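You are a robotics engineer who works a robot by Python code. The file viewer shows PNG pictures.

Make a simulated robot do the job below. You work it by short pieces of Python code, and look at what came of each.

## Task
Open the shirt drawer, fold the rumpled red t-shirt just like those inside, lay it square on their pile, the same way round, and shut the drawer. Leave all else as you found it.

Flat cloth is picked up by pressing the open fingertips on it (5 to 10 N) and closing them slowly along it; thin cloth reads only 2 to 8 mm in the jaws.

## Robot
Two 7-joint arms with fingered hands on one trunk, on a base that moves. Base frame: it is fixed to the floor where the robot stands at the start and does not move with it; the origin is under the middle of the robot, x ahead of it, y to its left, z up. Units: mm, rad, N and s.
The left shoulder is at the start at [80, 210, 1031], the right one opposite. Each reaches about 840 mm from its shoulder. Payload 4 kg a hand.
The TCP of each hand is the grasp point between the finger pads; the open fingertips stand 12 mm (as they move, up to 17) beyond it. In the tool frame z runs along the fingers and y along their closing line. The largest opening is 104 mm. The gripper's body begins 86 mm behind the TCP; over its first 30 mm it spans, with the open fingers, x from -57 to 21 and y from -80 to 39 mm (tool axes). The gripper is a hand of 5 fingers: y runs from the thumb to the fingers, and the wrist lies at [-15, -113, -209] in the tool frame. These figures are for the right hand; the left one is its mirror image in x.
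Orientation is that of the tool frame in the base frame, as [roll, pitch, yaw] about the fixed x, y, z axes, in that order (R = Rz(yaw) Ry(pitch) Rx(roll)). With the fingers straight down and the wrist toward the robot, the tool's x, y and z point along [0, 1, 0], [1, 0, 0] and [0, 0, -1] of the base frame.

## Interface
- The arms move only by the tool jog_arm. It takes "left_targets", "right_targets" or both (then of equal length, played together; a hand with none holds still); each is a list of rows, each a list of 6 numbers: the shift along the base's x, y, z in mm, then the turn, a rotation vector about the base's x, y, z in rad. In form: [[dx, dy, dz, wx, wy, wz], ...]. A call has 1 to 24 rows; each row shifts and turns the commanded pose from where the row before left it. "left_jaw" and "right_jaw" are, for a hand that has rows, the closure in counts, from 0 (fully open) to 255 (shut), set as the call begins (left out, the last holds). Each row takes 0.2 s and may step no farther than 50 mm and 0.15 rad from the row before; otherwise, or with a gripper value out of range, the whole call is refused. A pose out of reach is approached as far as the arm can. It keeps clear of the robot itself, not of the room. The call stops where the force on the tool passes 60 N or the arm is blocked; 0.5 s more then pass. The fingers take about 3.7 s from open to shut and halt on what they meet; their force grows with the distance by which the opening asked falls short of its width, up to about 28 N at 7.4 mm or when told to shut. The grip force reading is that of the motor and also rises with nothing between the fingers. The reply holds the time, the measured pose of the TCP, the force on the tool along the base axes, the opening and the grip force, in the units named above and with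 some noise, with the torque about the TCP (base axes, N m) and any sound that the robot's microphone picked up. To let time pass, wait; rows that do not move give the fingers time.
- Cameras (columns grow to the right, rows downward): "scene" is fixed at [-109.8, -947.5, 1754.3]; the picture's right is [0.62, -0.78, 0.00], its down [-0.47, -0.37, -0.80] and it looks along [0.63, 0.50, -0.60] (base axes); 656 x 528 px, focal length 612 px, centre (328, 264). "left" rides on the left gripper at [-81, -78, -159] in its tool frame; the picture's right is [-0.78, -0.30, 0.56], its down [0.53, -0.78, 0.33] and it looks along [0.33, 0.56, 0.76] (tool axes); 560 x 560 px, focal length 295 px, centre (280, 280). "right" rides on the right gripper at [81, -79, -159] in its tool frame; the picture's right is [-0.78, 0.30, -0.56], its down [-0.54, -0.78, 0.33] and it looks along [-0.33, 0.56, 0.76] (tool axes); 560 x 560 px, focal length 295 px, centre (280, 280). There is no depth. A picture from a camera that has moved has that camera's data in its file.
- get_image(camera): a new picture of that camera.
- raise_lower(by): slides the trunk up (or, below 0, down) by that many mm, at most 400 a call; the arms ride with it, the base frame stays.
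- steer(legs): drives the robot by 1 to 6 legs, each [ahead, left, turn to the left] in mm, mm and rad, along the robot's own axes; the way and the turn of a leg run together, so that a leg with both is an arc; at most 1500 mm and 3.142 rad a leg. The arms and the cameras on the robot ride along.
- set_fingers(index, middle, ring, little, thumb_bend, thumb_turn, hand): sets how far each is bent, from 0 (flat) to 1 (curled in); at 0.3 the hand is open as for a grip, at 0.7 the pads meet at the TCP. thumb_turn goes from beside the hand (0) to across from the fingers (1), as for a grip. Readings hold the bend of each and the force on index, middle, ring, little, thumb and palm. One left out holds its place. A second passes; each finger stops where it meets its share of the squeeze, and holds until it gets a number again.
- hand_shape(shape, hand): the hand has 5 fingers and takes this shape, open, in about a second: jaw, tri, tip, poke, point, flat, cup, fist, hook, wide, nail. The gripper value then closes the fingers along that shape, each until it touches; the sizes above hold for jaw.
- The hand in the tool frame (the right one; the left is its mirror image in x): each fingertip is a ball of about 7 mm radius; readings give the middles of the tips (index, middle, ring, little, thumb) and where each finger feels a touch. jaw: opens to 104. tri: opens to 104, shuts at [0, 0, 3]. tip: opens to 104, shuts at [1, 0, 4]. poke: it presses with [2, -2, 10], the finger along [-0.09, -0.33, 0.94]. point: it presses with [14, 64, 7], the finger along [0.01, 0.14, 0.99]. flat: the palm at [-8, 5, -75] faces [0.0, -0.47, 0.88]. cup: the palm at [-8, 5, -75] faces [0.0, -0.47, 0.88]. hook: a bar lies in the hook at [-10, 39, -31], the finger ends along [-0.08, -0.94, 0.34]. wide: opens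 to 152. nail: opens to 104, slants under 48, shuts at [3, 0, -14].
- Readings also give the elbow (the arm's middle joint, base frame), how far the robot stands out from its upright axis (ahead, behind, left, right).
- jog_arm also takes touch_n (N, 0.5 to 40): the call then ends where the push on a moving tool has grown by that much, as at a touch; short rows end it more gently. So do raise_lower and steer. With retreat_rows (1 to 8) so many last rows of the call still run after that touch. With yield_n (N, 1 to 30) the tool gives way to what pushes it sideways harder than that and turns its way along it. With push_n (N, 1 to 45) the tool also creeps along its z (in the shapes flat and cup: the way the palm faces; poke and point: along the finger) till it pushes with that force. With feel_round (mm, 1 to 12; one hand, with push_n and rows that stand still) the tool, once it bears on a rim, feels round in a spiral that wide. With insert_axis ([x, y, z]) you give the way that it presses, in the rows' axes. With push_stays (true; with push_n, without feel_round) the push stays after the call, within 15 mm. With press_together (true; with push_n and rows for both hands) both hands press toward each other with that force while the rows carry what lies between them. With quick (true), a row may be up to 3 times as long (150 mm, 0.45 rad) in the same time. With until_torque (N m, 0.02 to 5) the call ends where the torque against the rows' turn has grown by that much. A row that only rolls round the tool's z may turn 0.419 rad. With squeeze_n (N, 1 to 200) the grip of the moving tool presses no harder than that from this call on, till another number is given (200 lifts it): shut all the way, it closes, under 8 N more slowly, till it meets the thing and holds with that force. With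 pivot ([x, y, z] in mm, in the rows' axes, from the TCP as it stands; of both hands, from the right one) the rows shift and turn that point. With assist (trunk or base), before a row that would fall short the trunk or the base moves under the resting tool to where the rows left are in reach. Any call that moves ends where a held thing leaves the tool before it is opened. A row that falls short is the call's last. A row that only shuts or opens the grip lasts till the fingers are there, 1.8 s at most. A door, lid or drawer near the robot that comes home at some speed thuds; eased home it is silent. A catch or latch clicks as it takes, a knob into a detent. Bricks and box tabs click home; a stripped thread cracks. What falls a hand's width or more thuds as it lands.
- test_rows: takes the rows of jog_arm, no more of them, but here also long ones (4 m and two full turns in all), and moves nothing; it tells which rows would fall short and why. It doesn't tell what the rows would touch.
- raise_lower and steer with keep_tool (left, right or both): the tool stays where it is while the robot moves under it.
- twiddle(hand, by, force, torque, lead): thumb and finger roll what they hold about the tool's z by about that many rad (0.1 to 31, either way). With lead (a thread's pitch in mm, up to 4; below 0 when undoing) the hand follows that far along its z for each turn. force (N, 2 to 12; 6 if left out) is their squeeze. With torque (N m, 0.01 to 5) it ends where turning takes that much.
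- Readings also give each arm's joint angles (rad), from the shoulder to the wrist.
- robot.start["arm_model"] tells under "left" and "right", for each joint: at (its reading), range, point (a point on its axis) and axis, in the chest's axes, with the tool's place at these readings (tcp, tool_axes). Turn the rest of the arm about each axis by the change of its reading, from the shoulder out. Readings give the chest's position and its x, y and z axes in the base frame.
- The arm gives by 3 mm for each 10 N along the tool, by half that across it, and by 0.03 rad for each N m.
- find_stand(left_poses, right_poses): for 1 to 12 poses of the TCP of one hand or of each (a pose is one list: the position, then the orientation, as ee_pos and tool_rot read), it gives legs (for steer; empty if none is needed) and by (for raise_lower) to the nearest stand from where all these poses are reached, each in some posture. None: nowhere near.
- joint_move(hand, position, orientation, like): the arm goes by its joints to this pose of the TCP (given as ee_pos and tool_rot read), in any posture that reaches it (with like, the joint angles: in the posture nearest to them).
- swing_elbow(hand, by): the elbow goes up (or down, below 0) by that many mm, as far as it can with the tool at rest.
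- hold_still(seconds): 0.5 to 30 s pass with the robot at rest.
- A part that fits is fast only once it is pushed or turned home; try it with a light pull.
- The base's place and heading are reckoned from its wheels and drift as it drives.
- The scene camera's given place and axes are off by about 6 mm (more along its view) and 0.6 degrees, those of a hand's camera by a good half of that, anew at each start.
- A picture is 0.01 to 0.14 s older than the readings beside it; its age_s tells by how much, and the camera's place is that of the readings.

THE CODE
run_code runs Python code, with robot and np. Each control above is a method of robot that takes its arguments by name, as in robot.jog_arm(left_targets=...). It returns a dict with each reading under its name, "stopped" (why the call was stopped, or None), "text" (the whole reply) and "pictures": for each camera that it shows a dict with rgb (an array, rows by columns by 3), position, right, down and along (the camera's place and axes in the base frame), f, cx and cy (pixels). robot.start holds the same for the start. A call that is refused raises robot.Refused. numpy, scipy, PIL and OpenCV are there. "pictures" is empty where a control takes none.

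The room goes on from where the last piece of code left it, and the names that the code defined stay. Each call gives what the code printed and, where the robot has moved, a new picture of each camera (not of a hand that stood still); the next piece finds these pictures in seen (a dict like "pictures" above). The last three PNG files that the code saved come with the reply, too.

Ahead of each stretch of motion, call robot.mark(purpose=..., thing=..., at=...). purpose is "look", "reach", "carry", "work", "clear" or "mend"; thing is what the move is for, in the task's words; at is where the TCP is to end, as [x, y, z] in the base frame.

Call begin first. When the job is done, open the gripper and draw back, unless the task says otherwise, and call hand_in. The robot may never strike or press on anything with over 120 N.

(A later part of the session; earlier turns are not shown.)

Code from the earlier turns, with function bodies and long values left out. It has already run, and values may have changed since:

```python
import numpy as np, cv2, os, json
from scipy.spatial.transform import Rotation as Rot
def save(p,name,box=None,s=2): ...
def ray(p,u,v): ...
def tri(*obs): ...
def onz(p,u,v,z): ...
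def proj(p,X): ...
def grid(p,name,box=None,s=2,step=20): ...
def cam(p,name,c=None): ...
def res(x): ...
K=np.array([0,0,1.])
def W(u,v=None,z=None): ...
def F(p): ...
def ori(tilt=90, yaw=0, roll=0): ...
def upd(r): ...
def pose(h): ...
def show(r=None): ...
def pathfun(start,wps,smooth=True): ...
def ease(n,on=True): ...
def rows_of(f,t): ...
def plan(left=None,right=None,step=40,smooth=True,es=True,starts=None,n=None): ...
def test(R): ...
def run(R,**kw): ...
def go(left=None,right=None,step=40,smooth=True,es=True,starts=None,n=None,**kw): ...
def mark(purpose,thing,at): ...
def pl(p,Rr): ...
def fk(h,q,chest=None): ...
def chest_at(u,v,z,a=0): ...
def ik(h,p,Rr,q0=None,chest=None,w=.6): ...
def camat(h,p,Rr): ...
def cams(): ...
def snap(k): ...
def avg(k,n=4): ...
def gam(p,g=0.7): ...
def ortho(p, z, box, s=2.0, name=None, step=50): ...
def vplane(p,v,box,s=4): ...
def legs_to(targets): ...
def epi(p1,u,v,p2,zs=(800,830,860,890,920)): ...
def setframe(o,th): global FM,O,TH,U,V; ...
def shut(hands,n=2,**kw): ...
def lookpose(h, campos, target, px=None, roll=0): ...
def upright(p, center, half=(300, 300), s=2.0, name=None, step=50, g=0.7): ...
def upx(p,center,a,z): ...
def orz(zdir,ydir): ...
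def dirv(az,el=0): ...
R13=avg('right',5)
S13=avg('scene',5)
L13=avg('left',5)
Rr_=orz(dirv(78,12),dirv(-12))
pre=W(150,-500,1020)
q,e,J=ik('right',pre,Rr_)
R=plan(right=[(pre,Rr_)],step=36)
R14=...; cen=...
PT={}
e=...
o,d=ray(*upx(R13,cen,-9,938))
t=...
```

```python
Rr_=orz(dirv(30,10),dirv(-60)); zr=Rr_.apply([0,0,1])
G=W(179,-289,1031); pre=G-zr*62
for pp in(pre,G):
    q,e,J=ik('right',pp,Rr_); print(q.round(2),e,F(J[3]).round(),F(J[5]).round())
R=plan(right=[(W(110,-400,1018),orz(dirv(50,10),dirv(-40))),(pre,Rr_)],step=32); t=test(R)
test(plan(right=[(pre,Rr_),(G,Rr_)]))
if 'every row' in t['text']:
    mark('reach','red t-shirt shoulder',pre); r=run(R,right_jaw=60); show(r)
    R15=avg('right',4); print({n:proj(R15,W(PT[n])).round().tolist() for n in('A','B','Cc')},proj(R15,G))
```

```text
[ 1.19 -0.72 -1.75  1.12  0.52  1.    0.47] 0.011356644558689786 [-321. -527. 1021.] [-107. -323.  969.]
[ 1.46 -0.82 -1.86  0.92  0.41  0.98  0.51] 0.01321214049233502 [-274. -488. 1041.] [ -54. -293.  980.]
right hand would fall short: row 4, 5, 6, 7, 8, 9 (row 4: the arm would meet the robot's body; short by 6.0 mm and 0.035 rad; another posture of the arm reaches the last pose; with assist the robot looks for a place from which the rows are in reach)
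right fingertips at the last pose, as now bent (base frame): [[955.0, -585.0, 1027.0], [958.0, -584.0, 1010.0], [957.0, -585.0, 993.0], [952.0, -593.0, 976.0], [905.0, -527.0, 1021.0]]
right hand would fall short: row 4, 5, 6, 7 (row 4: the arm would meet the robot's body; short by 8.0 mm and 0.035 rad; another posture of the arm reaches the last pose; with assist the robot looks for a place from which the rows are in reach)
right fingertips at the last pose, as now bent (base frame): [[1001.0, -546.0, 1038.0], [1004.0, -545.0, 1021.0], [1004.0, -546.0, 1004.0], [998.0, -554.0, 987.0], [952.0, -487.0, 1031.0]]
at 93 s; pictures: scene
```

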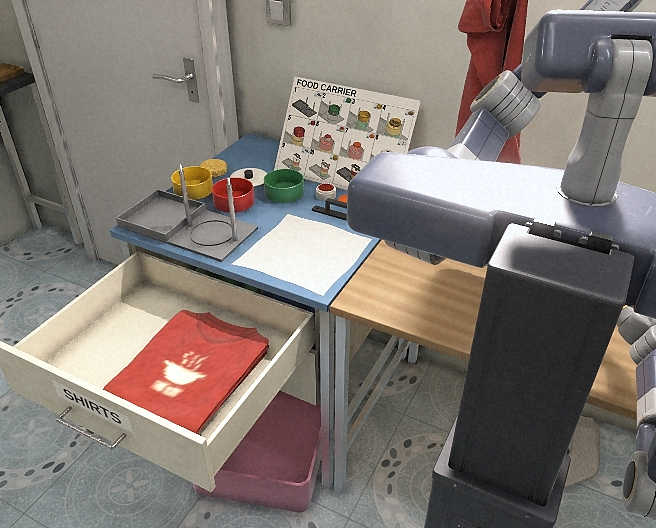

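```python
for az in (50,58,65):
    Rr_=orz(dirv(az,10),dirv(az-90)); zr=Rr_.apply([0,0,1])
    G=W(174,-283,1026); pre=G-zr*70
    t=test(plan(right=[(pre,Rr_),(G,Rr_)],step=30))
    if 'every row' in t['text']: break
if 'every row' in t['text']:
    mark('reach','red t-shirt shoulder',pre); r=go(right=[(pre,Rr_)],step=30,right_jaw=60); show(r)
    R15=avg('right',4); print(az,{n:proj(R15,W(PT[n])).round().tolist() for n in('A','B','Cc')},proj(R15,G))
```

```text
right hand would fall short: row 6, 7 (row 6: the arm would meet the robot's body; short by 18.0 mm and 0.052 rad; another posture of the arm reaches the last pose; with assist the robot looks for a place from which the rows are in reach)
right fingertips at the last pose, as now bent (base frame): [[1003.0, -530.0, 1033.0], [1006.0, -528.0, 1016.0], [1005.0, -529.0, 998.0], [1003.0, -539.0, 982.0], [936.0, -492.0, 1026.0]]
every row is in reach
right fingertips at the last pose, as now bent (base frame): [[1005.0, -525.0, 1033.0], [1007.0, -523.0, 1016.0], [1007.0, -524.0, 999.0], [1006.0, -534.0, 982.0], [933.0, -497.0, 1026.0]]
stopped: None
left F [ 224.4 -258.3 1619.7] force [-5.3  0.6 -2.3] w 0.0 ff [0.0, 0.0, 0.0, 0.1, 0.0, 0.0] elbow [  54. -316. 1337.] q [-0.16  1.92 -0.71  0.79 -1.22 -1.78  1.06]
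right F [ 137.8 -341.4 1013.3] force [-1.3  0.5  3.6] w 80.3 ff [0.0, 0.1, 0.0, 0.1, 0.0, 0.0] elbow [-313. -434. 1138.] q [ 1.33 -1.15 -0.88  1.5   1.56 -0.87 -1.07]
base [-312. -487.] -0.003 chest z 1250.0 t 97.7
58 {'A': [256.0, 375.0], 'B': [259.0, 352.0], 'Cc': [234.0, 232.0]} [233.84752185 352.85907701]
at 98 s; pictures: scene, right
```

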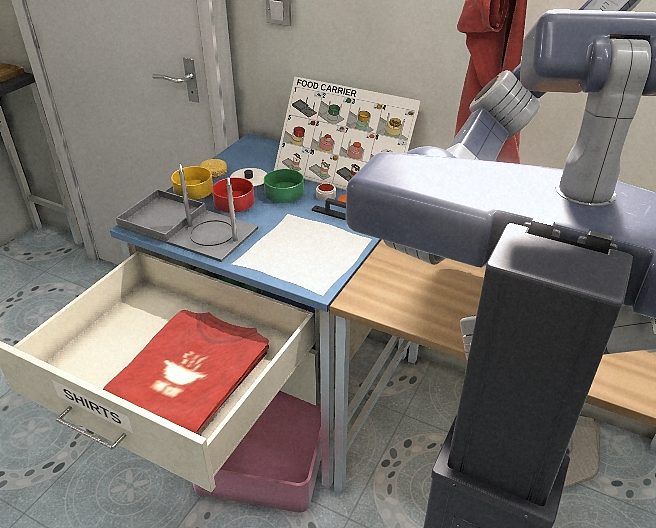

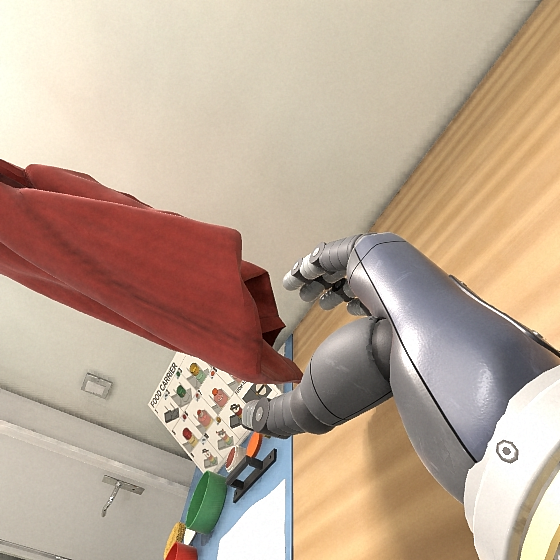

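```python
R=plan(right=[(G,Rr_)],step=22); t=test(R)
if 'every row' in t['text']:
    mark('reach','red t-shirt shoulder',G); r=run(R); show(r)
    R16=snap('right'); save(gam(R16,.7),'a.png',box=(120,180,400,460),s=3)
    r=shut(['right']); show(r); print(r['right_fingertips'])
```

```text
every row is in reach
right fingertips at the last pose, as now bent (base frame): [[1012.0, -528.0, 1033.0], [1013.0, -526.0, 1016.0], [1014.0, -527.0, 999.0], [1010.0, -537.0, 982.0], [925.0, -493.0, 1027.0]]
stopped: None
left F [ 224.3 -258.1 1619.8] force [-5.2 -0.4 -1.9] w 0.0 ff [0.0, 0.0, 0.0, 0.0, 0.0, 0.0] elbow [  54. -316. 1337.] q [-0.16  1.92 -0.71  0.79 -1.22 -1.78  1.06]
right F [ 174.3 -282.5 1026.8] force [-0.6  0.4  3.6] w 80.3 ff [0.1, 0.0, 0.0, 0.0, 0.0, 0.0] elbow [-297. -441. 1112.] q [ 1.39 -1.06 -1.16  1.29  1.8  -0.64 -1.28]
base [-312. -487.] -0.003 chest z 1250.0 t 99.2
stopped: None
left F [ 224.4 -258.1 1619.6] force [-4.7 -0.6 -0.4] w 0.0 ff [0.1, 0.0, 0.0, 0.0, 0.1, 0.1] elbow [  54. -315. 1337.] q [-0.16  1.92 -0.71  0.79 -1.22 -1.78  1.06]
right F [ 174.3 -282.9 1026.7] force [-0.6  0.4  3.9] w 0.0 ff [0.1, 0.0, 0.1, 0.1, 0.0, 0.0] elbow [-297. -441. 1112.] q [ 1.39 -1.06 -1.15  1.29  1.79 -0.65 -1.28]
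base [-312. -487.] -0.003 chest z 1250.0 t 103.5
[[6.8, 3.0, 4.6], [-11.9, 0.1, 4.6], [-26.8, 0.0, 1.0], [-42.6, 2.1, -11.7], [-0.1, -6.5, 2.6]]
at 104 s; pictures: scene, right, a.png
```

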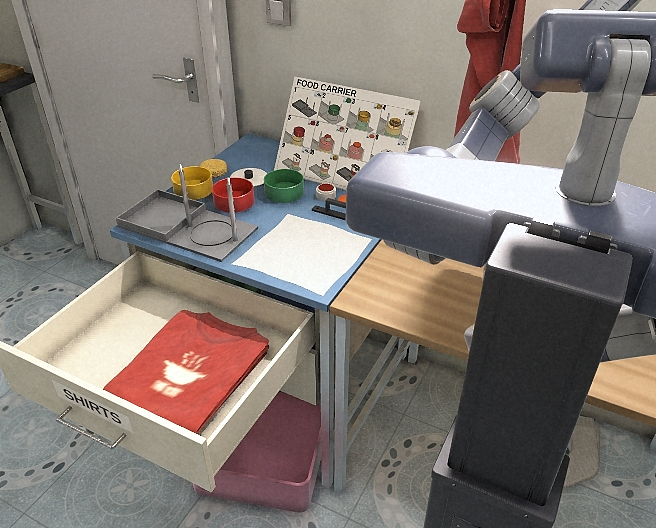

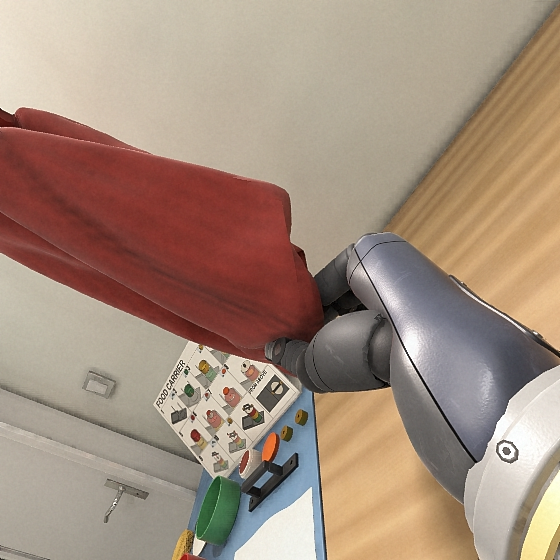

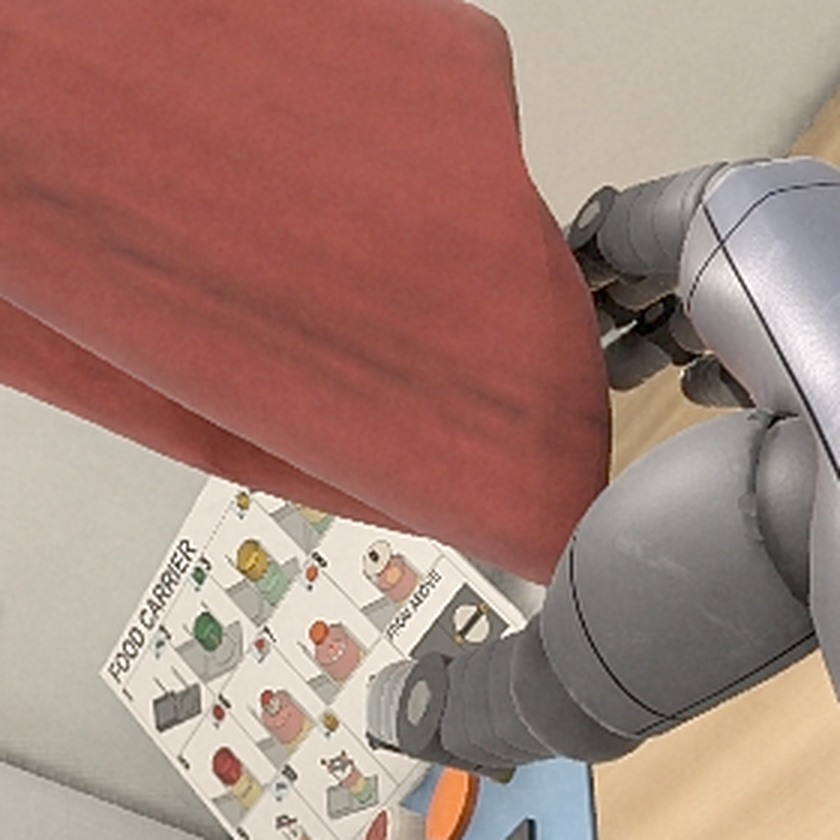

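```python
Rw=[(W(215,-430,1090),orz(dirv(55,0),dirv(-35,25))),(W(275,-620,1350),ori(28,22,25)),(W(285,-590,1660),ori(22,8,0))]
Lw=[(W(235,-230,1540),ori(20,40,-25)),(W(265,-230,1380),ori(25,-5,-25)),(W(270,-330,1200),ori(30,-35,-30))]
R=plan(left=Lw,right=Rw,step=38); t=test(R)
pl_=pose('left')[0]+np.cumsum(R['left'][:,:3],0); pr_=pose('right')[0]+np.cumsum(R['right'][:,:3],0); print(np.linalg.norm(pl_-pr_,axis=1).round())
```

```text
right hand would fall short: row 5, 6, 7, 8, 9, 10, 11, 12, 13 (row 5: joint 1 at its end (1 is at the shoulder); short by 11.0 mm and 0.017 rad; another posture of the arm reaches the last pose; with assist the robot looks for a place from which the rows are in reach)
left fingertips at the last pose, as now bent (base frame): [[1076.0, -552.0, 1205.0], [1082.0, -536.0, 1194.0], [1081.0, -525.0, 1185.0], [1080.0, -504.0, 1185.0], [1069.0, -549.0, 1192.0]]
right fingertips at the last pose, as now bent (base frame): [[1134.0, -789.0, 1661.0], [1139.0, -806.0, 1658.0], [1141.0, -822.0, 1659.0], [1136.0, -841.0, 1666.0], [1132.0, -797.0, 1652.0]]
[589. 576. 559. 542. 525. 508. 491. 473. 457. 442. 430. 421. 412. 405.
 397. 391. 391. 395. 402. 413. 430. 454. 485. 514. 529.]
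at 104 s; pictures: scene
```

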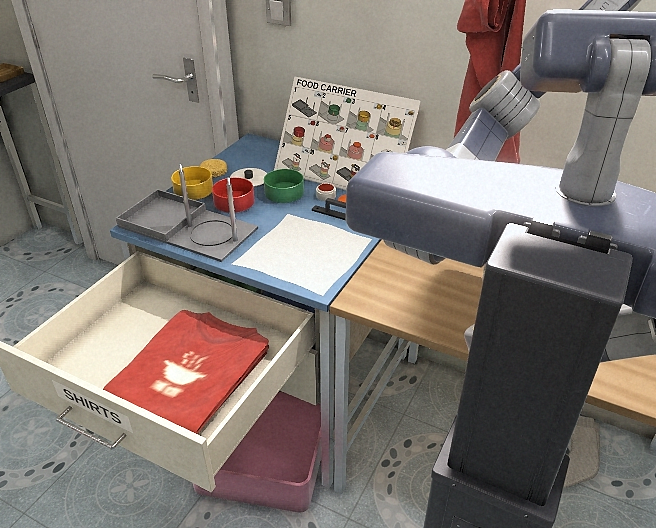

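```python
cands={
'a':[(W(160,-420,1025),orz(dirv(72,10),dirv(-18))),(W(170,-580,1040),orz(dirv(78,5),dirv(-12))),(W(260,-640,1300),ori(28,30,45)),(W(285,-590,1660),ori(22,8,0))],
'b':[(W(150,-500,1020),orz(dirv(85,10),dirv(-5))),(W(170,-680,1050),orz(dirv(80,5),dirv(-10))),(W(260,-660,1300),ori(28,30,45)),(W(285,-590,1660),ori(22,8,0))],
'c':[(W(230,-420,1025),orz(dirv(75,10),dirv(-15))),(W(300,-600,1080),orz(dirv(70,5),dirv(-20))),(W(320,-640,1330),ori(28,30,45)),(W(285,-590,1660),ori(22,8,0))],
}
Lw=[(W(235,-260,1480),ori(20,40,-25)),(W(265,-230,1380),ori(25,-5,-25)),(W(270,-330,1200),ori(30,-35,-30))]
for k,Rw in cands.items():
    R=plan(left=Lw,right=Rw,step=45); print(k,len(R['left'])); t=robot.test_rows(**{h+'_targets':x[:24].tolist() for h,x in R.items()}); print(t['text'][:330].split('\n')[0])
    pl_=pose('left')[0]+np.cumsum(R['left'][:,:3],0); pr_=pose('right')[0]+np.cumsum(R['right'][:,:3],0); print(np.linalg.norm(pl_-pr_,axis=1).max().round())
print(t.keys())
```

```text
a 27
every row is in reach
589.0
b 32
every row is in reach
592.0
c 27
right hand would fall short: row 7, 8, 9, 10, 11, 12, 13, 14, 15, 16, 17, 19, 24 (row 7: joint 1 at its end (1 is at the shoulder); short by 48.0 mm and 0.017 rad; another posture of the arm reaches the last pose; with assist the robot looks for a place from which the rows are in reach)
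588.0
dict_keys(['stopped', 'text', 'right hand would fall short', 'left fingertips at the last pose, as now bent (base frame)', 'right fingertips at the last pose, as now bent (base frame)', 'pictures'])
at 104 s; pictures: scene
```

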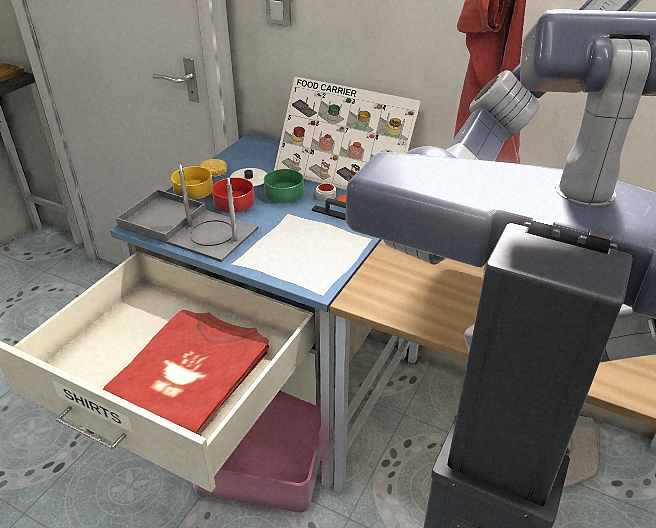

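```python
R=plan(left=Lw,right=cands['a'],step=45)
mark('work','red t-shirt (raise shoulder)',cands['a'][-1][0])
r=run(R); show(r); print(r['right_fingertips'])
```

```text
stopped: None
left F [ 270.4 -331.5 1200.6] force [-2.1  2.6 -1.5] w 0.0 ff [0.0, 0.0, 0.0, 0.0, 0.0, 0.1] elbow [-122. -214.  978.] q [ 0.51  0.5  -0.25  1.84  1.15 -0.9  -0.13]
right F [ 285.1 -589.5 1659.7] force [ 0.5  0.5 -1. ] w 0.0 ff [0.0, 0.0, 0.0, 0.0, 0.1, 0.0] elbow [  55. -691. 1337.] q [-0.05  1.93 -0.19  1.17  0.12 -1.24  0.17]
base [-312. -487.] -0.003 chest z 1250.3 t 112.6
[[6.8, 3.0, 4.6], [-11.2, 0.6, 5.2], [-26.8, 0.0, 1.0], [-42.6, 2.1, -11.7], [-1.6, -3.5, 2.0]]
at 113 s; pictures: scene, right, left
```

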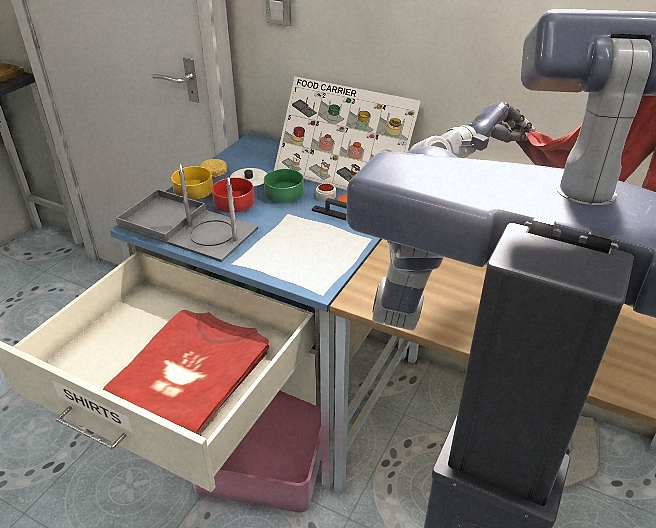

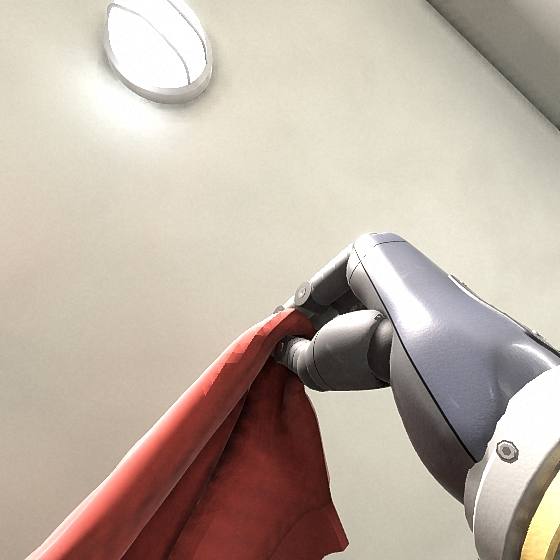

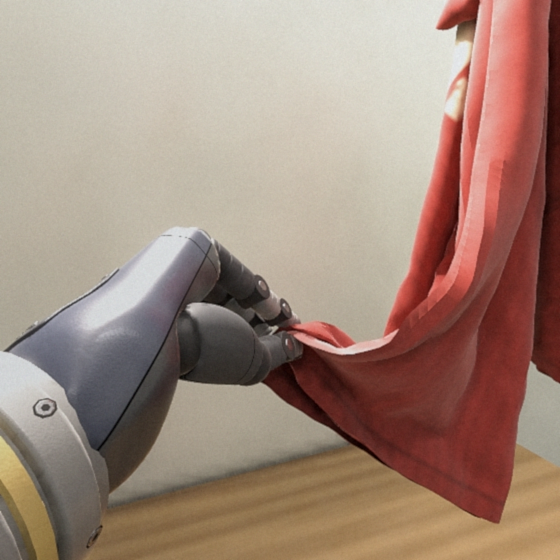

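```python
L17=avg('left',6); R17=avg('right',4)
save(gam(L17,.65),'a.png',box=(250,240,560,540),s=4); save(gam(R17,.65),'b.png',box=(0,280,380,560),s=3)
upright(L17,(285,-520,1300),(280,330),1.8,'c.png',g=.7)
```

```text
at 116 s; pictures: a.png, b.png, c.png
```

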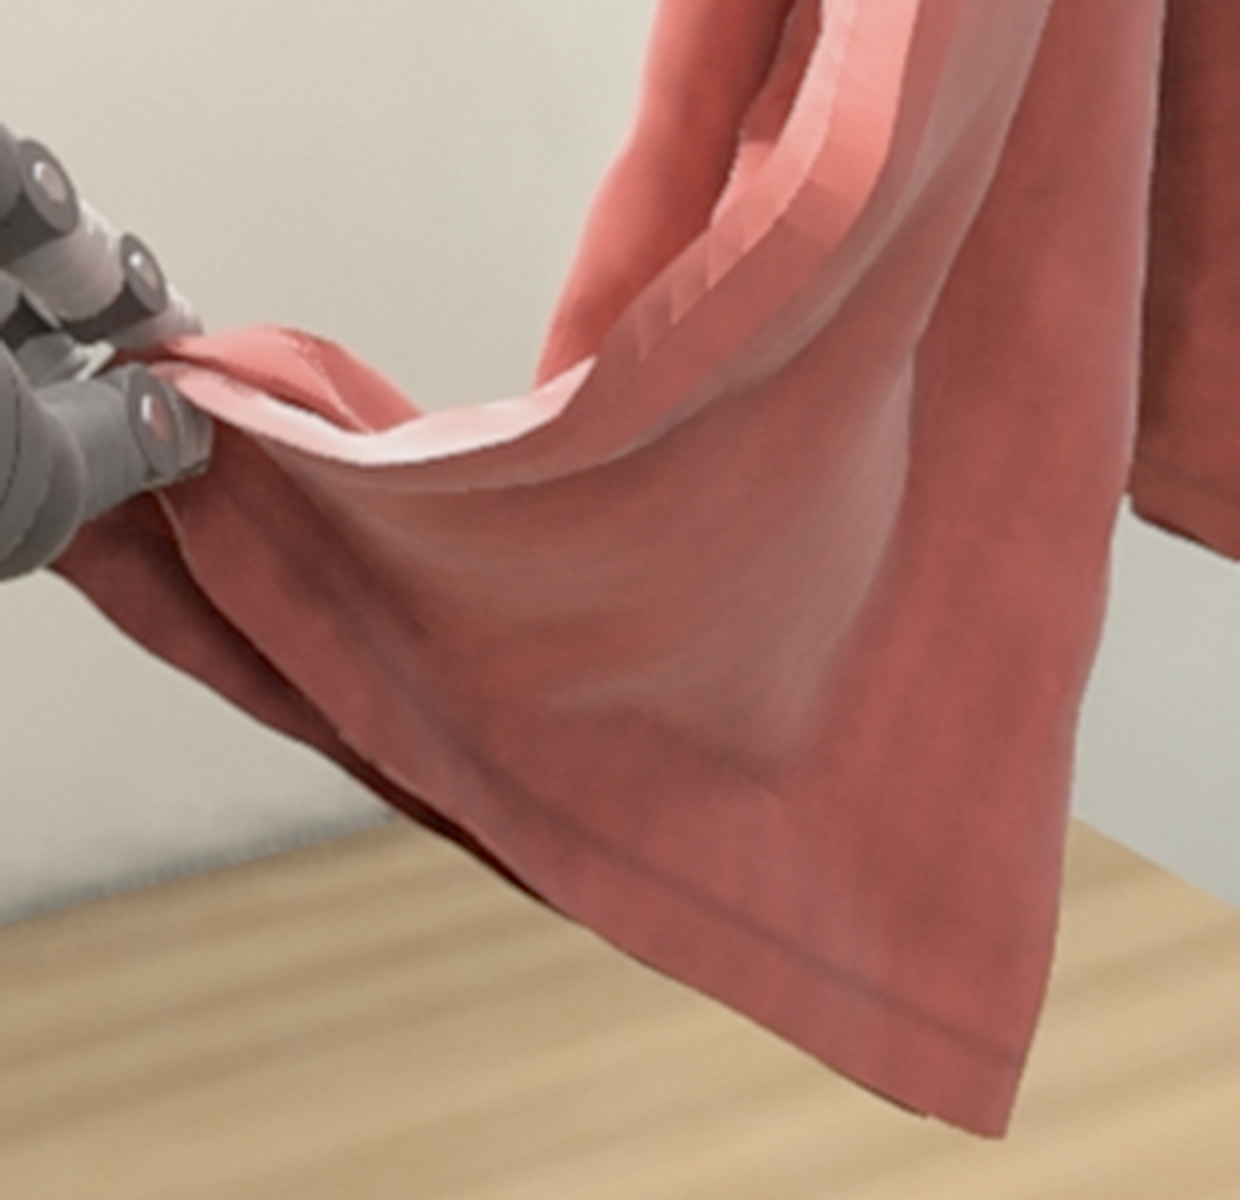

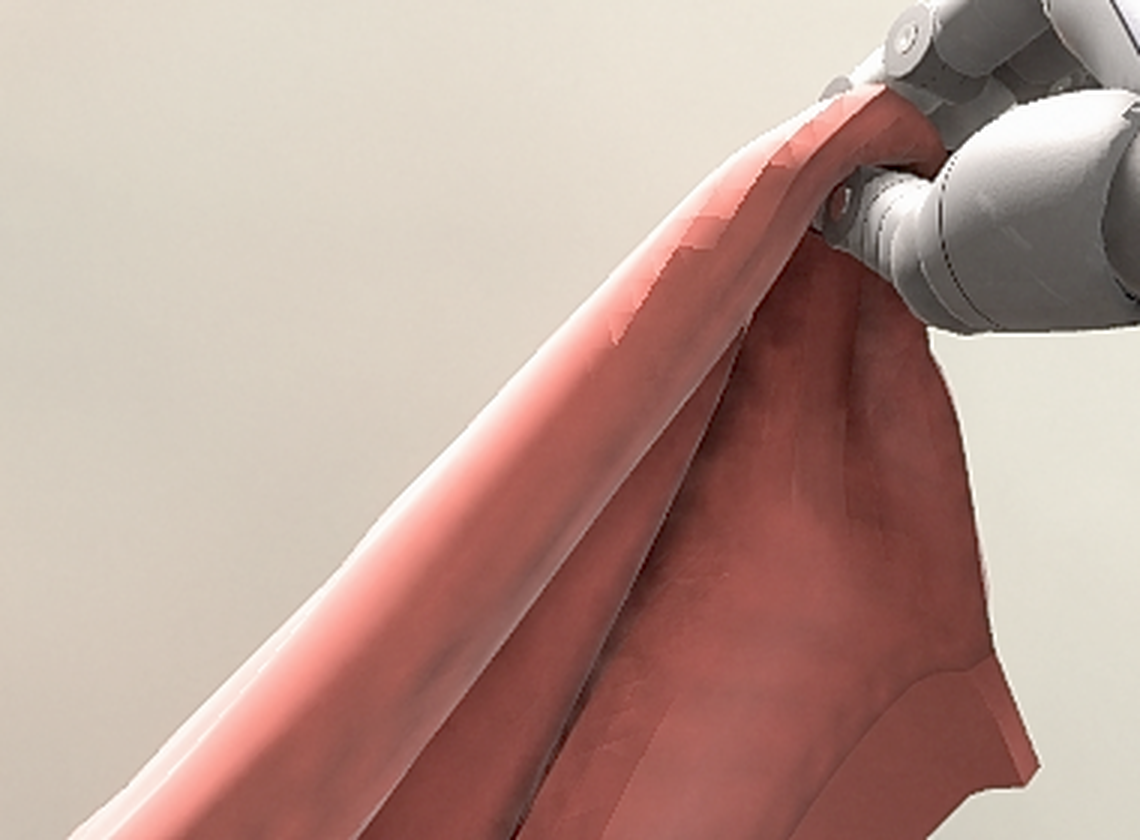

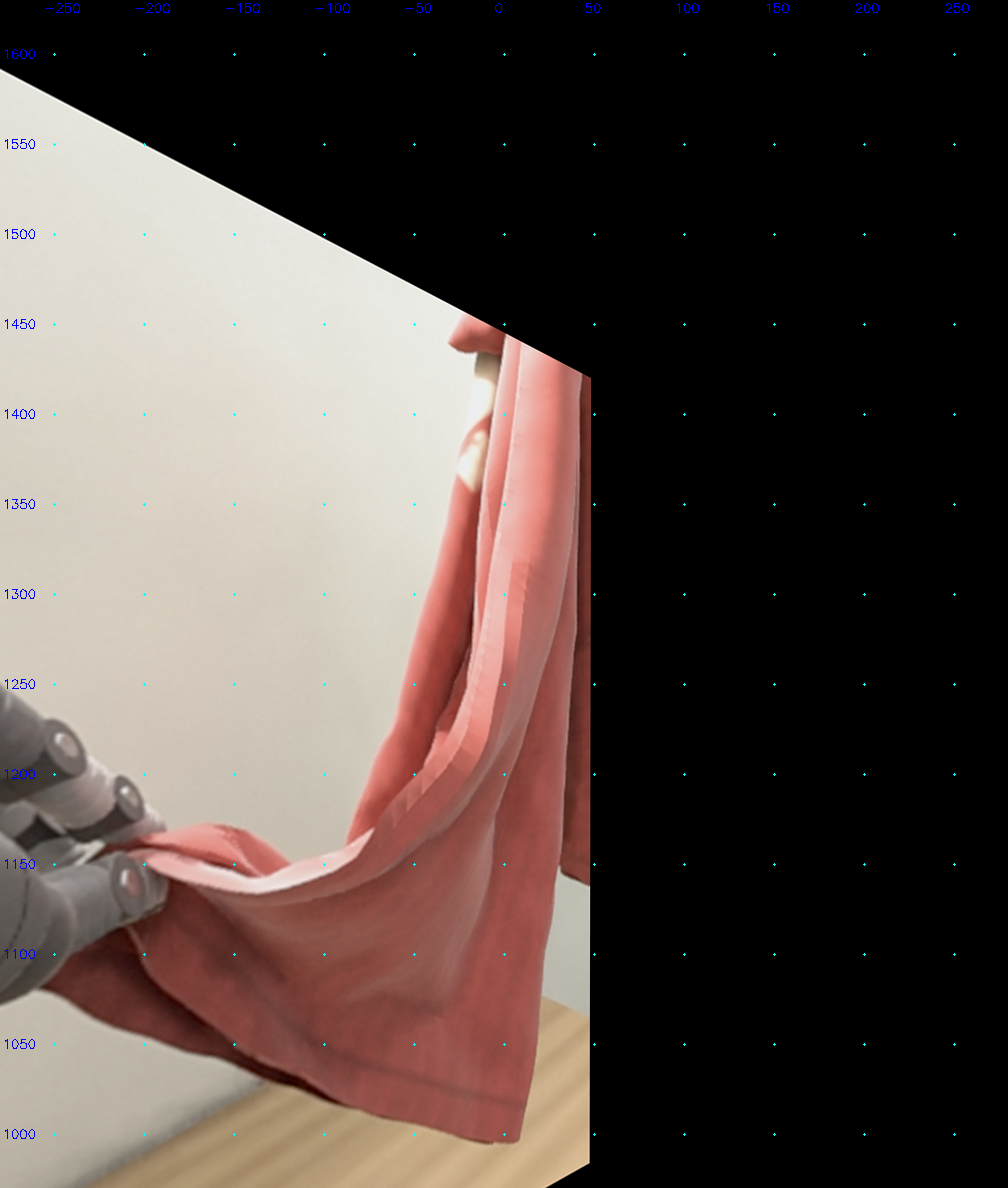

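```python
Rl=orz(dirv(-62,-5),dirv(28)); pre=W(205,-385,1050)
q,e,J=ik('left',pre,Rl); c=camat('left',pre,Rl); print(q.round(2),F(J[3]).round(),F(J[5]).round(),F(c['position']).round(),proj(c,W([[270,-590,1030],[300,-590,860],[270,-590,1250]])).round())
R=plan(left=[(W(235,-335,1150),ori(30,-35,-55)),(pre,Rl)],step=32); t=test(R)
if 'every row' in t['text']:
    mark('clear','red t-shirt hem',pose('left')[0])
    r=upd(robot.jog_arm(left_targets=[[0]*6],left_jaw=70)); show(r)
    mark('reach','red t-shirt hem corner',pre)
    r=run(R); r=upd(robot.hold_still(seconds=1.5)); show(r)
    L18=avg('left',4); cen=(285,-590,1080); upright(L18,cen,(200,280),2.2,'a.png',g=.65)
```

```text
[ 0.48 -0.09 -0.34  1.93  1.05 -0.67  0.5 ] [-274. -296.  953.] [   6. -253. 1053.] [  64. -290. 1147.] [[393. 401.]
 [284. 429.]
 [625. 295.]]
every row is in reach
left fingertips at the last pose, as now bent (base frame): [[1025.0, -610.0, 1055.0], [1021.0, -609.0, 1035.0], [1015.0, -609.0, 1023.0], [1008.0, -596.0, 1008.0], [1013.0, -618.0, 1050.0]]
stopped: None
left F [ 270.5 -331.7 1200. ] force [-1.7  2.  -1. ] w 77.2 ff [0.0, 0.0, 0.0, 0.0, 0.1, 0.0] elbow [-122. -214.  978.] q [ 0.51  0.5  -0.25  1.84  1.15 -0.9  -0.13]
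right F [ 285.1 -589.4 1659.7] force [ 0.7  0.4 -1.2] w 0.0 ff [0.0, 0.1, 0.1, 0.0, 0.0, 0.0] elbow [  55. -691. 1337.] q [-0.05  1.93 -0.19  1.17  0.12 -1.24  0.17]
base [-312. -487.] -0.003 chest z 1250.3 t 117.4
stopped: None
left F [ 204.7 -386.  1049.3] force [-2.8  2.9 -0.1] w 76.8 ff [0.0, 0.1, 0.1, 0.1, 0.0, 0.0] elbow [-277. -295.  954.] q [ 0.41 -0.1  -0.27  1.93  1.06 -0.66  0.5 ]
right F [ 285.  -589.8 1659.7] force [ 0.4  0.3 -1.2] w 0.0 ff [0.0, 0.1, 0.0, 0.0, 0.0, 0.0] elbow [  55. -691. 1337.] q [-0.05  1.93 -0.19  1.16  0.12 -1.24  0.17]
base [-312. -487.] -0.003 chest z 1250.3 t 121.8
at 122 s; pictures: scene, left, a.png
```

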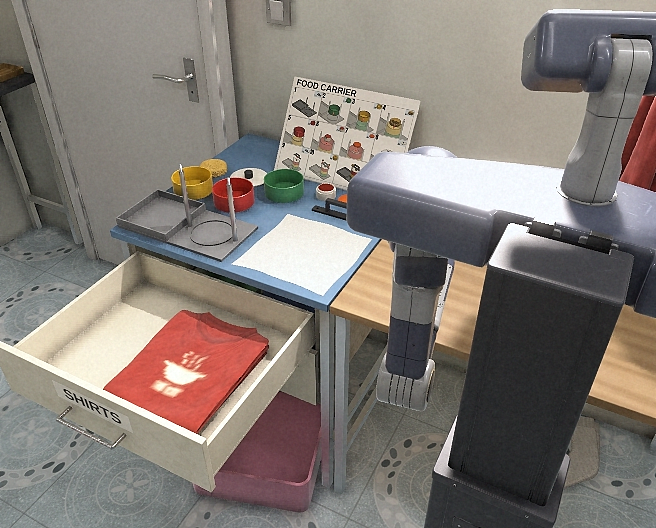

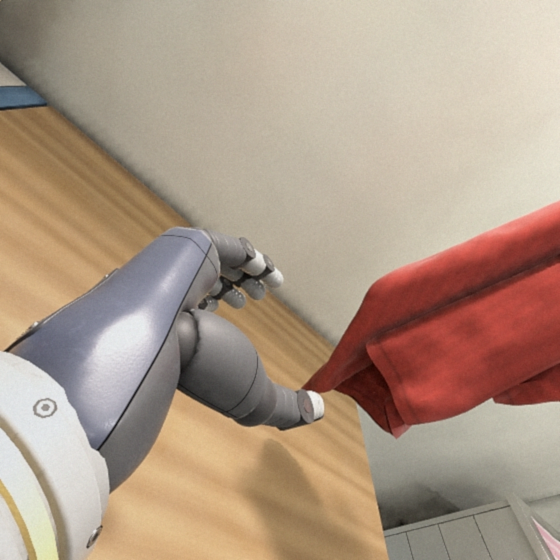

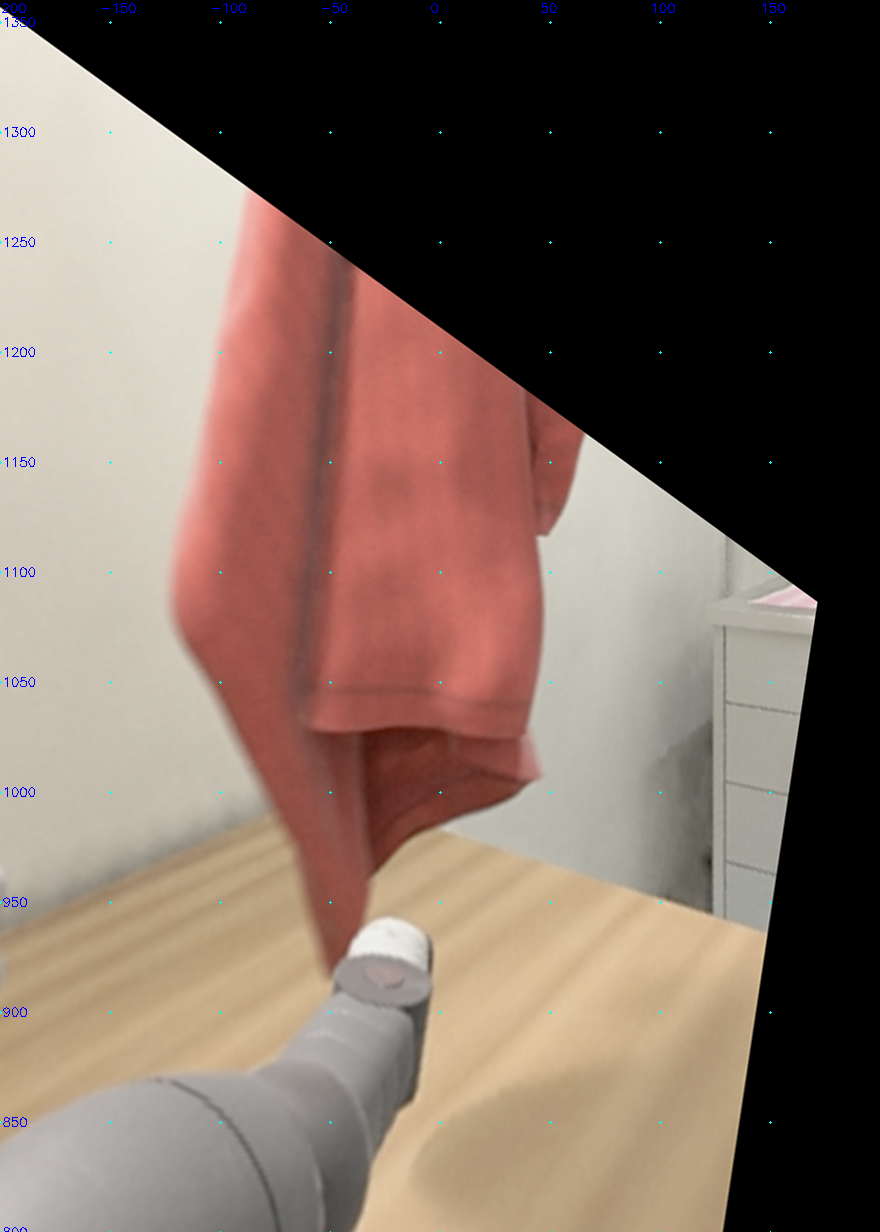

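```python
r=upd(robot.hold_still(seconds=1.0))
L18=avg('left',4); upright(L18,cen,(140,160),3.2,'a.png',g=.65,step=20)
pr,Rr=pose('right'); turn=Rot.from_euler('z',50,degrees=True)
Rl=orz(dirv(-88,0),dirv(2)); pre=W(285,-400,1045)
R=plan(left=[(pre,Rl)],right=[(pr,turn*Rr)],step=24); t=test(R)
if 'every row' in t['text']:
    mark('reach','red t-shirt hem corner',pre); r=run(R); r=upd(robot.hold_still(seconds=2.0)); show(r)
    L19=avg('left',4); upright(L19,cen,(140,160),3.2,'b.png',g=.65,step=20)
```

```text
right hand would fall short: row 11, 12 (row 11: the arm would meet the robot's body; short by 0.0 mm and 0.07 rad; the last pose is in reach with the trunk moved by 50.0 mm; with assist the robot looks for a place from which the rows are in reach)
left fingertips at the last pose, as now bent (base frame): [[1142.0, -604.0, 1051.0], [1143.0, -604.0, 1034.0], [1142.0, -600.0, 1017.0], [1140.0, -586.0, 1003.0], [1054.0, -622.0, 1045.0]]
right fingertips at the last pose, as now bent (base frame): [[1127.0, -789.0, 1661.0], [1145.0, -796.0, 1659.0], [1158.0, -805.0, 1660.0], [1168.0, -822.0, 1666.0], [1134.0, -796.0, 1655.0]]
at 124 s; pictures: scene, a.png
```

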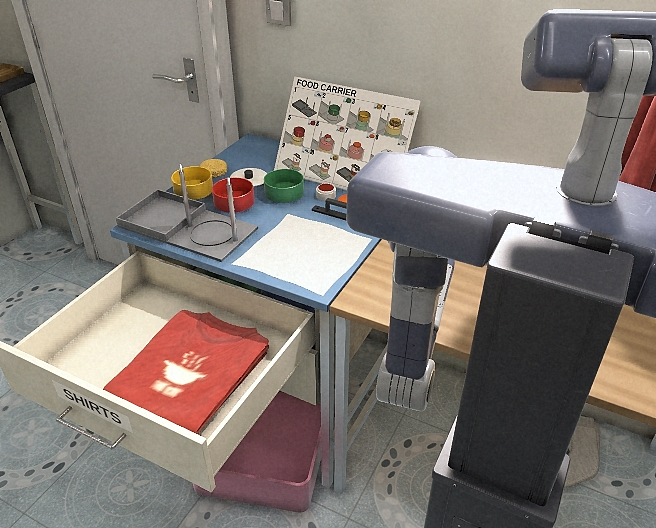

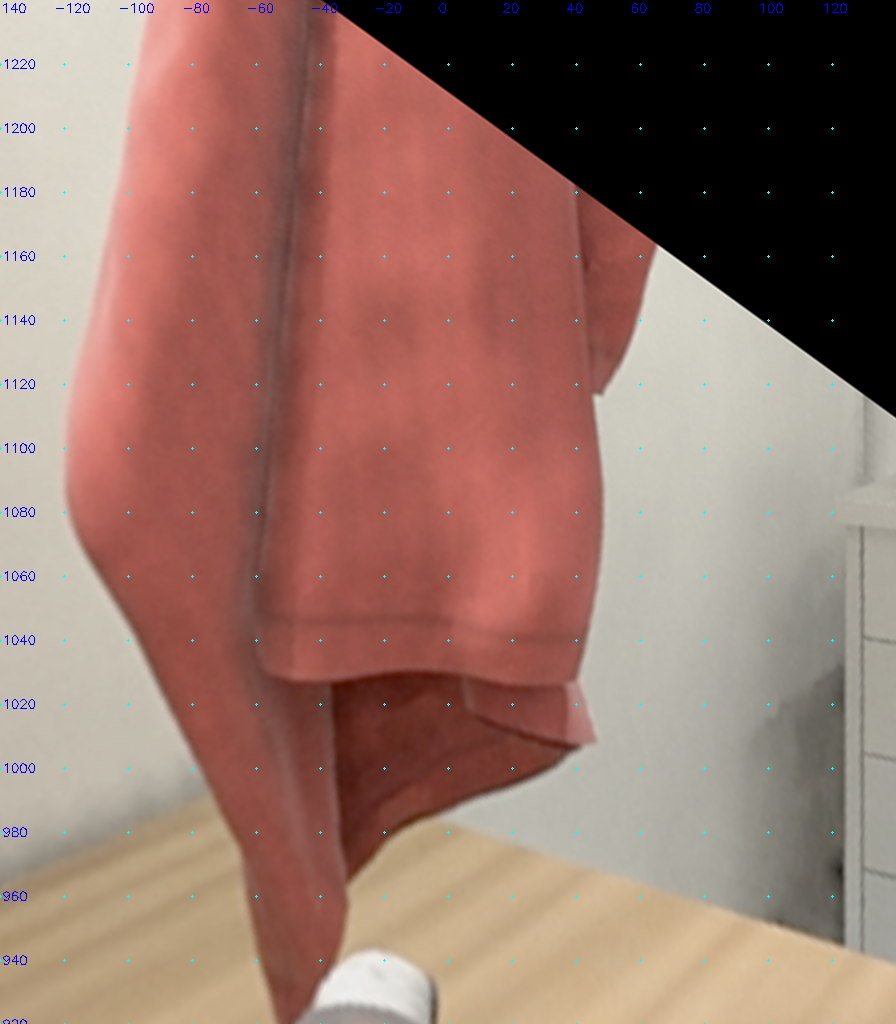

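```python
for ang,dz in ((50,-25),(45,-20),(40,0)):
    turn=Rot.from_euler('z',ang,degrees=True)
    Rl=orz(dirv(-92,0),dirv(-2)); pre=W(290,-400,1045+dz)
    R=plan(left=[(pre,Rl)],right=[(pr+K*dz,turn*Rr)],step=24); t=test(R)
    if 'every row' in t['text']: break
if 'every row' in t['text']:
    mark('reach','red t-shirt hem corner',pre); r=run(R); r=upd(robot.hold_still(seconds=2.5)); show(r); print(ang,dz)
    L19=avg('left',4); cen2=(285,-590,1080+dz); upright(L19,cen2,(140,160),3.2,'b.png',g=.65,step=20)
```

```text
every row is in reach
left fingertips at the last pose, as now bent (base frame): [[1147.0, -606.0, 1027.0], [1148.0, -606.0, 1010.0], [1147.0, -602.0, 993.0], [1146.0, -588.0, 979.0], [1058.0, -618.0, 1020.0]]
right fingertips at the last pose, as now bent (base frame): [[1127.0, -789.0, 1636.0], [1145.0, -796.0, 1634.0], [1158.0, -805.0, 1635.0], [1168.0, -822.0, 1641.0], [1134.0, -796.0, 1630.0]]
stopped: None
left F [ 290.  -400.3 1020.5] force [-0.1  3.1  0.2] w 76.8 ff [0.0, 0.0, 0.1, 0.0, 0.0, 0.0] elbow [-116. -227.  977.] q [ 0.39  0.5  -0.27  1.12  1.69 -1.1   0.04]
right F [ 285.6 -589.8 1634.6] force [-2.2 -0.6  1.1] w 0.0 ff [0.0, 0.0, 0.0, 0.0, 0.0, 0.0] elbow [  53. -718. 1343.] q [ 0.08  1.95  0.34  0.73  1.04 -1.33 -0.56]
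base [-312. -487.] -0.003 chest z 1249.8 t 130.6
50 -25
at 131 s; pictures: scene, right, left, b.png
```

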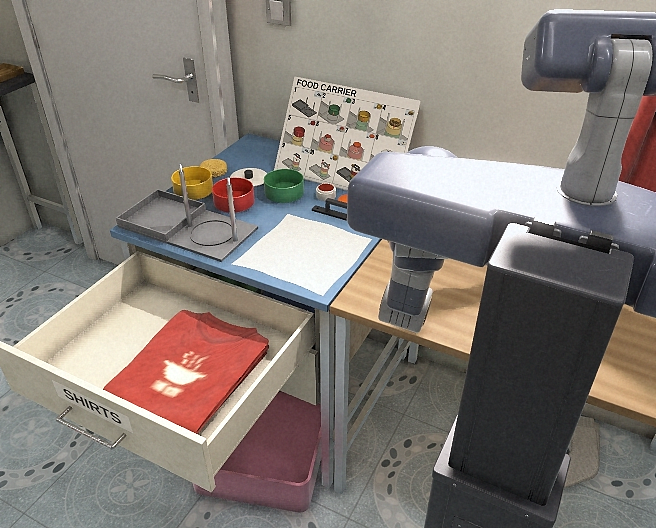

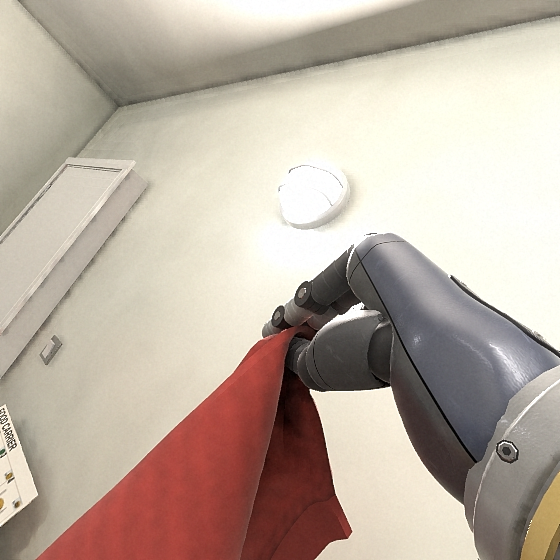

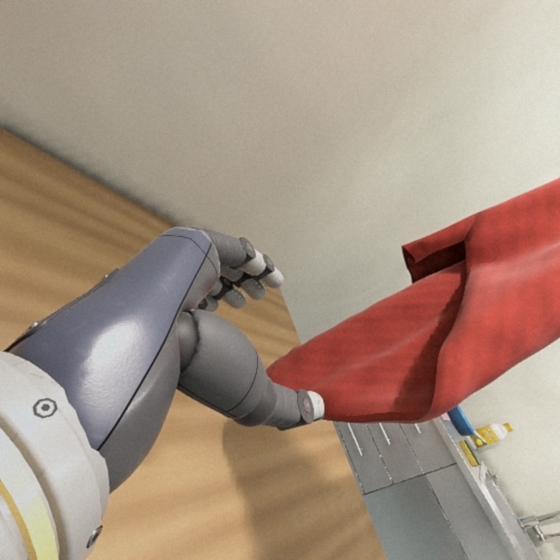

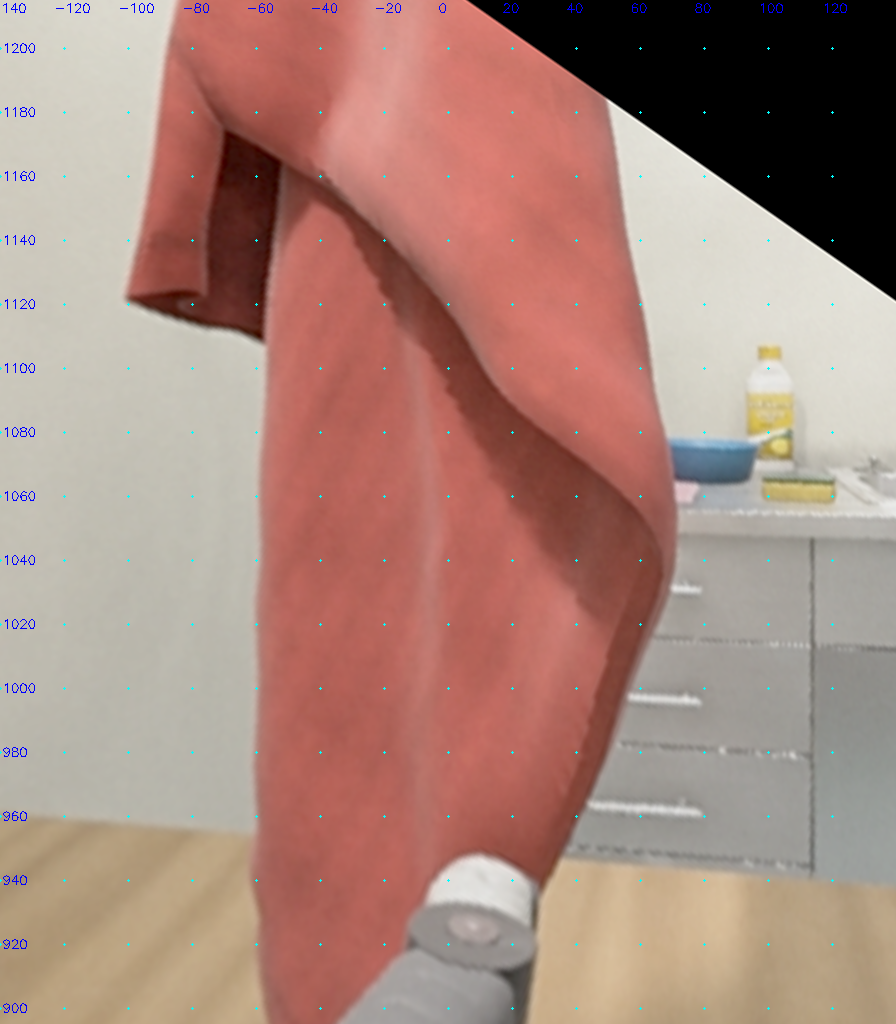

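```python
r=upd(robot.hold_still(seconds=1.0))
L20=avg('left',3)
print(np.abs(L20['rgb'].astype(int)-L19['rgb']).mean(), (np.abs(L20['rgb'].astype(int)-L19['rgb']).max(2)>40).sum())
def moved(p,piv,ang,shift=(0,0,0)):
    # camera p as it would stand relative to a thing since turned by ang about the vertical through piv and shifted
    T=Rot.from_euler('z',ang,degrees=True); q=dict(p)
    q['position']=piv+T.apply(p['position']-piv)+np.array(shift)
    for k in('right','down','along'): q[k]=T.apply(p[k])
    return q
L18m=moved(L18,pr,50,(0,0,-25))
def upm(p,pm,c,a,z): _,u,v=upx(p,c,a,z); return (pm,u,v)
print('bulge',[F(a).round() if i==0 else a for i,a in enumerate(tri(upm(L18,L18m,cen,-119,1082),upx(L20,cen2,70,1048)))])
print('sleeve',[F(a).round() if i==0 else a for i,a in enumerate(tri(upm(L18,L18m,cen,47,1117),upx(L20,cen2,-58,1108)))])
o,d=ray(*upm(L18,L18m,cen,-57,1029))
for t in (280,310,340,370,400,430): X=o+d*t; print(t,F(X).round(),proj(L20,X).round())
S20=avg('scene',3); save(gam(S20,.6),'a.png',box=(590,60,656,230),s=6)
save(gam(L20,.6),'b.png',box=(250,160,560,460),s=3.5)
```

```text
3.3067283163265304 1133
bulge [array([ 217., -490., 1068.]), [2.2, 2.2]]
sleeve [array([ 368., -653., 1097.]), [11.9, 11.9]]
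280 [ 179. -543. 1038.] [435. 473.]
310 [ 208. -540. 1029.] [405. 440.]
340 [ 236. -538. 1020.] [379. 411.]
370 [ 265. -535. 1012.] [356. 384.]
400 [ 293. -533. 1003.] [335. 361.]
430 [ 322. -530.  994.] [316. 340.]
at 132 s; pictures: scene, a.png, b.png
```

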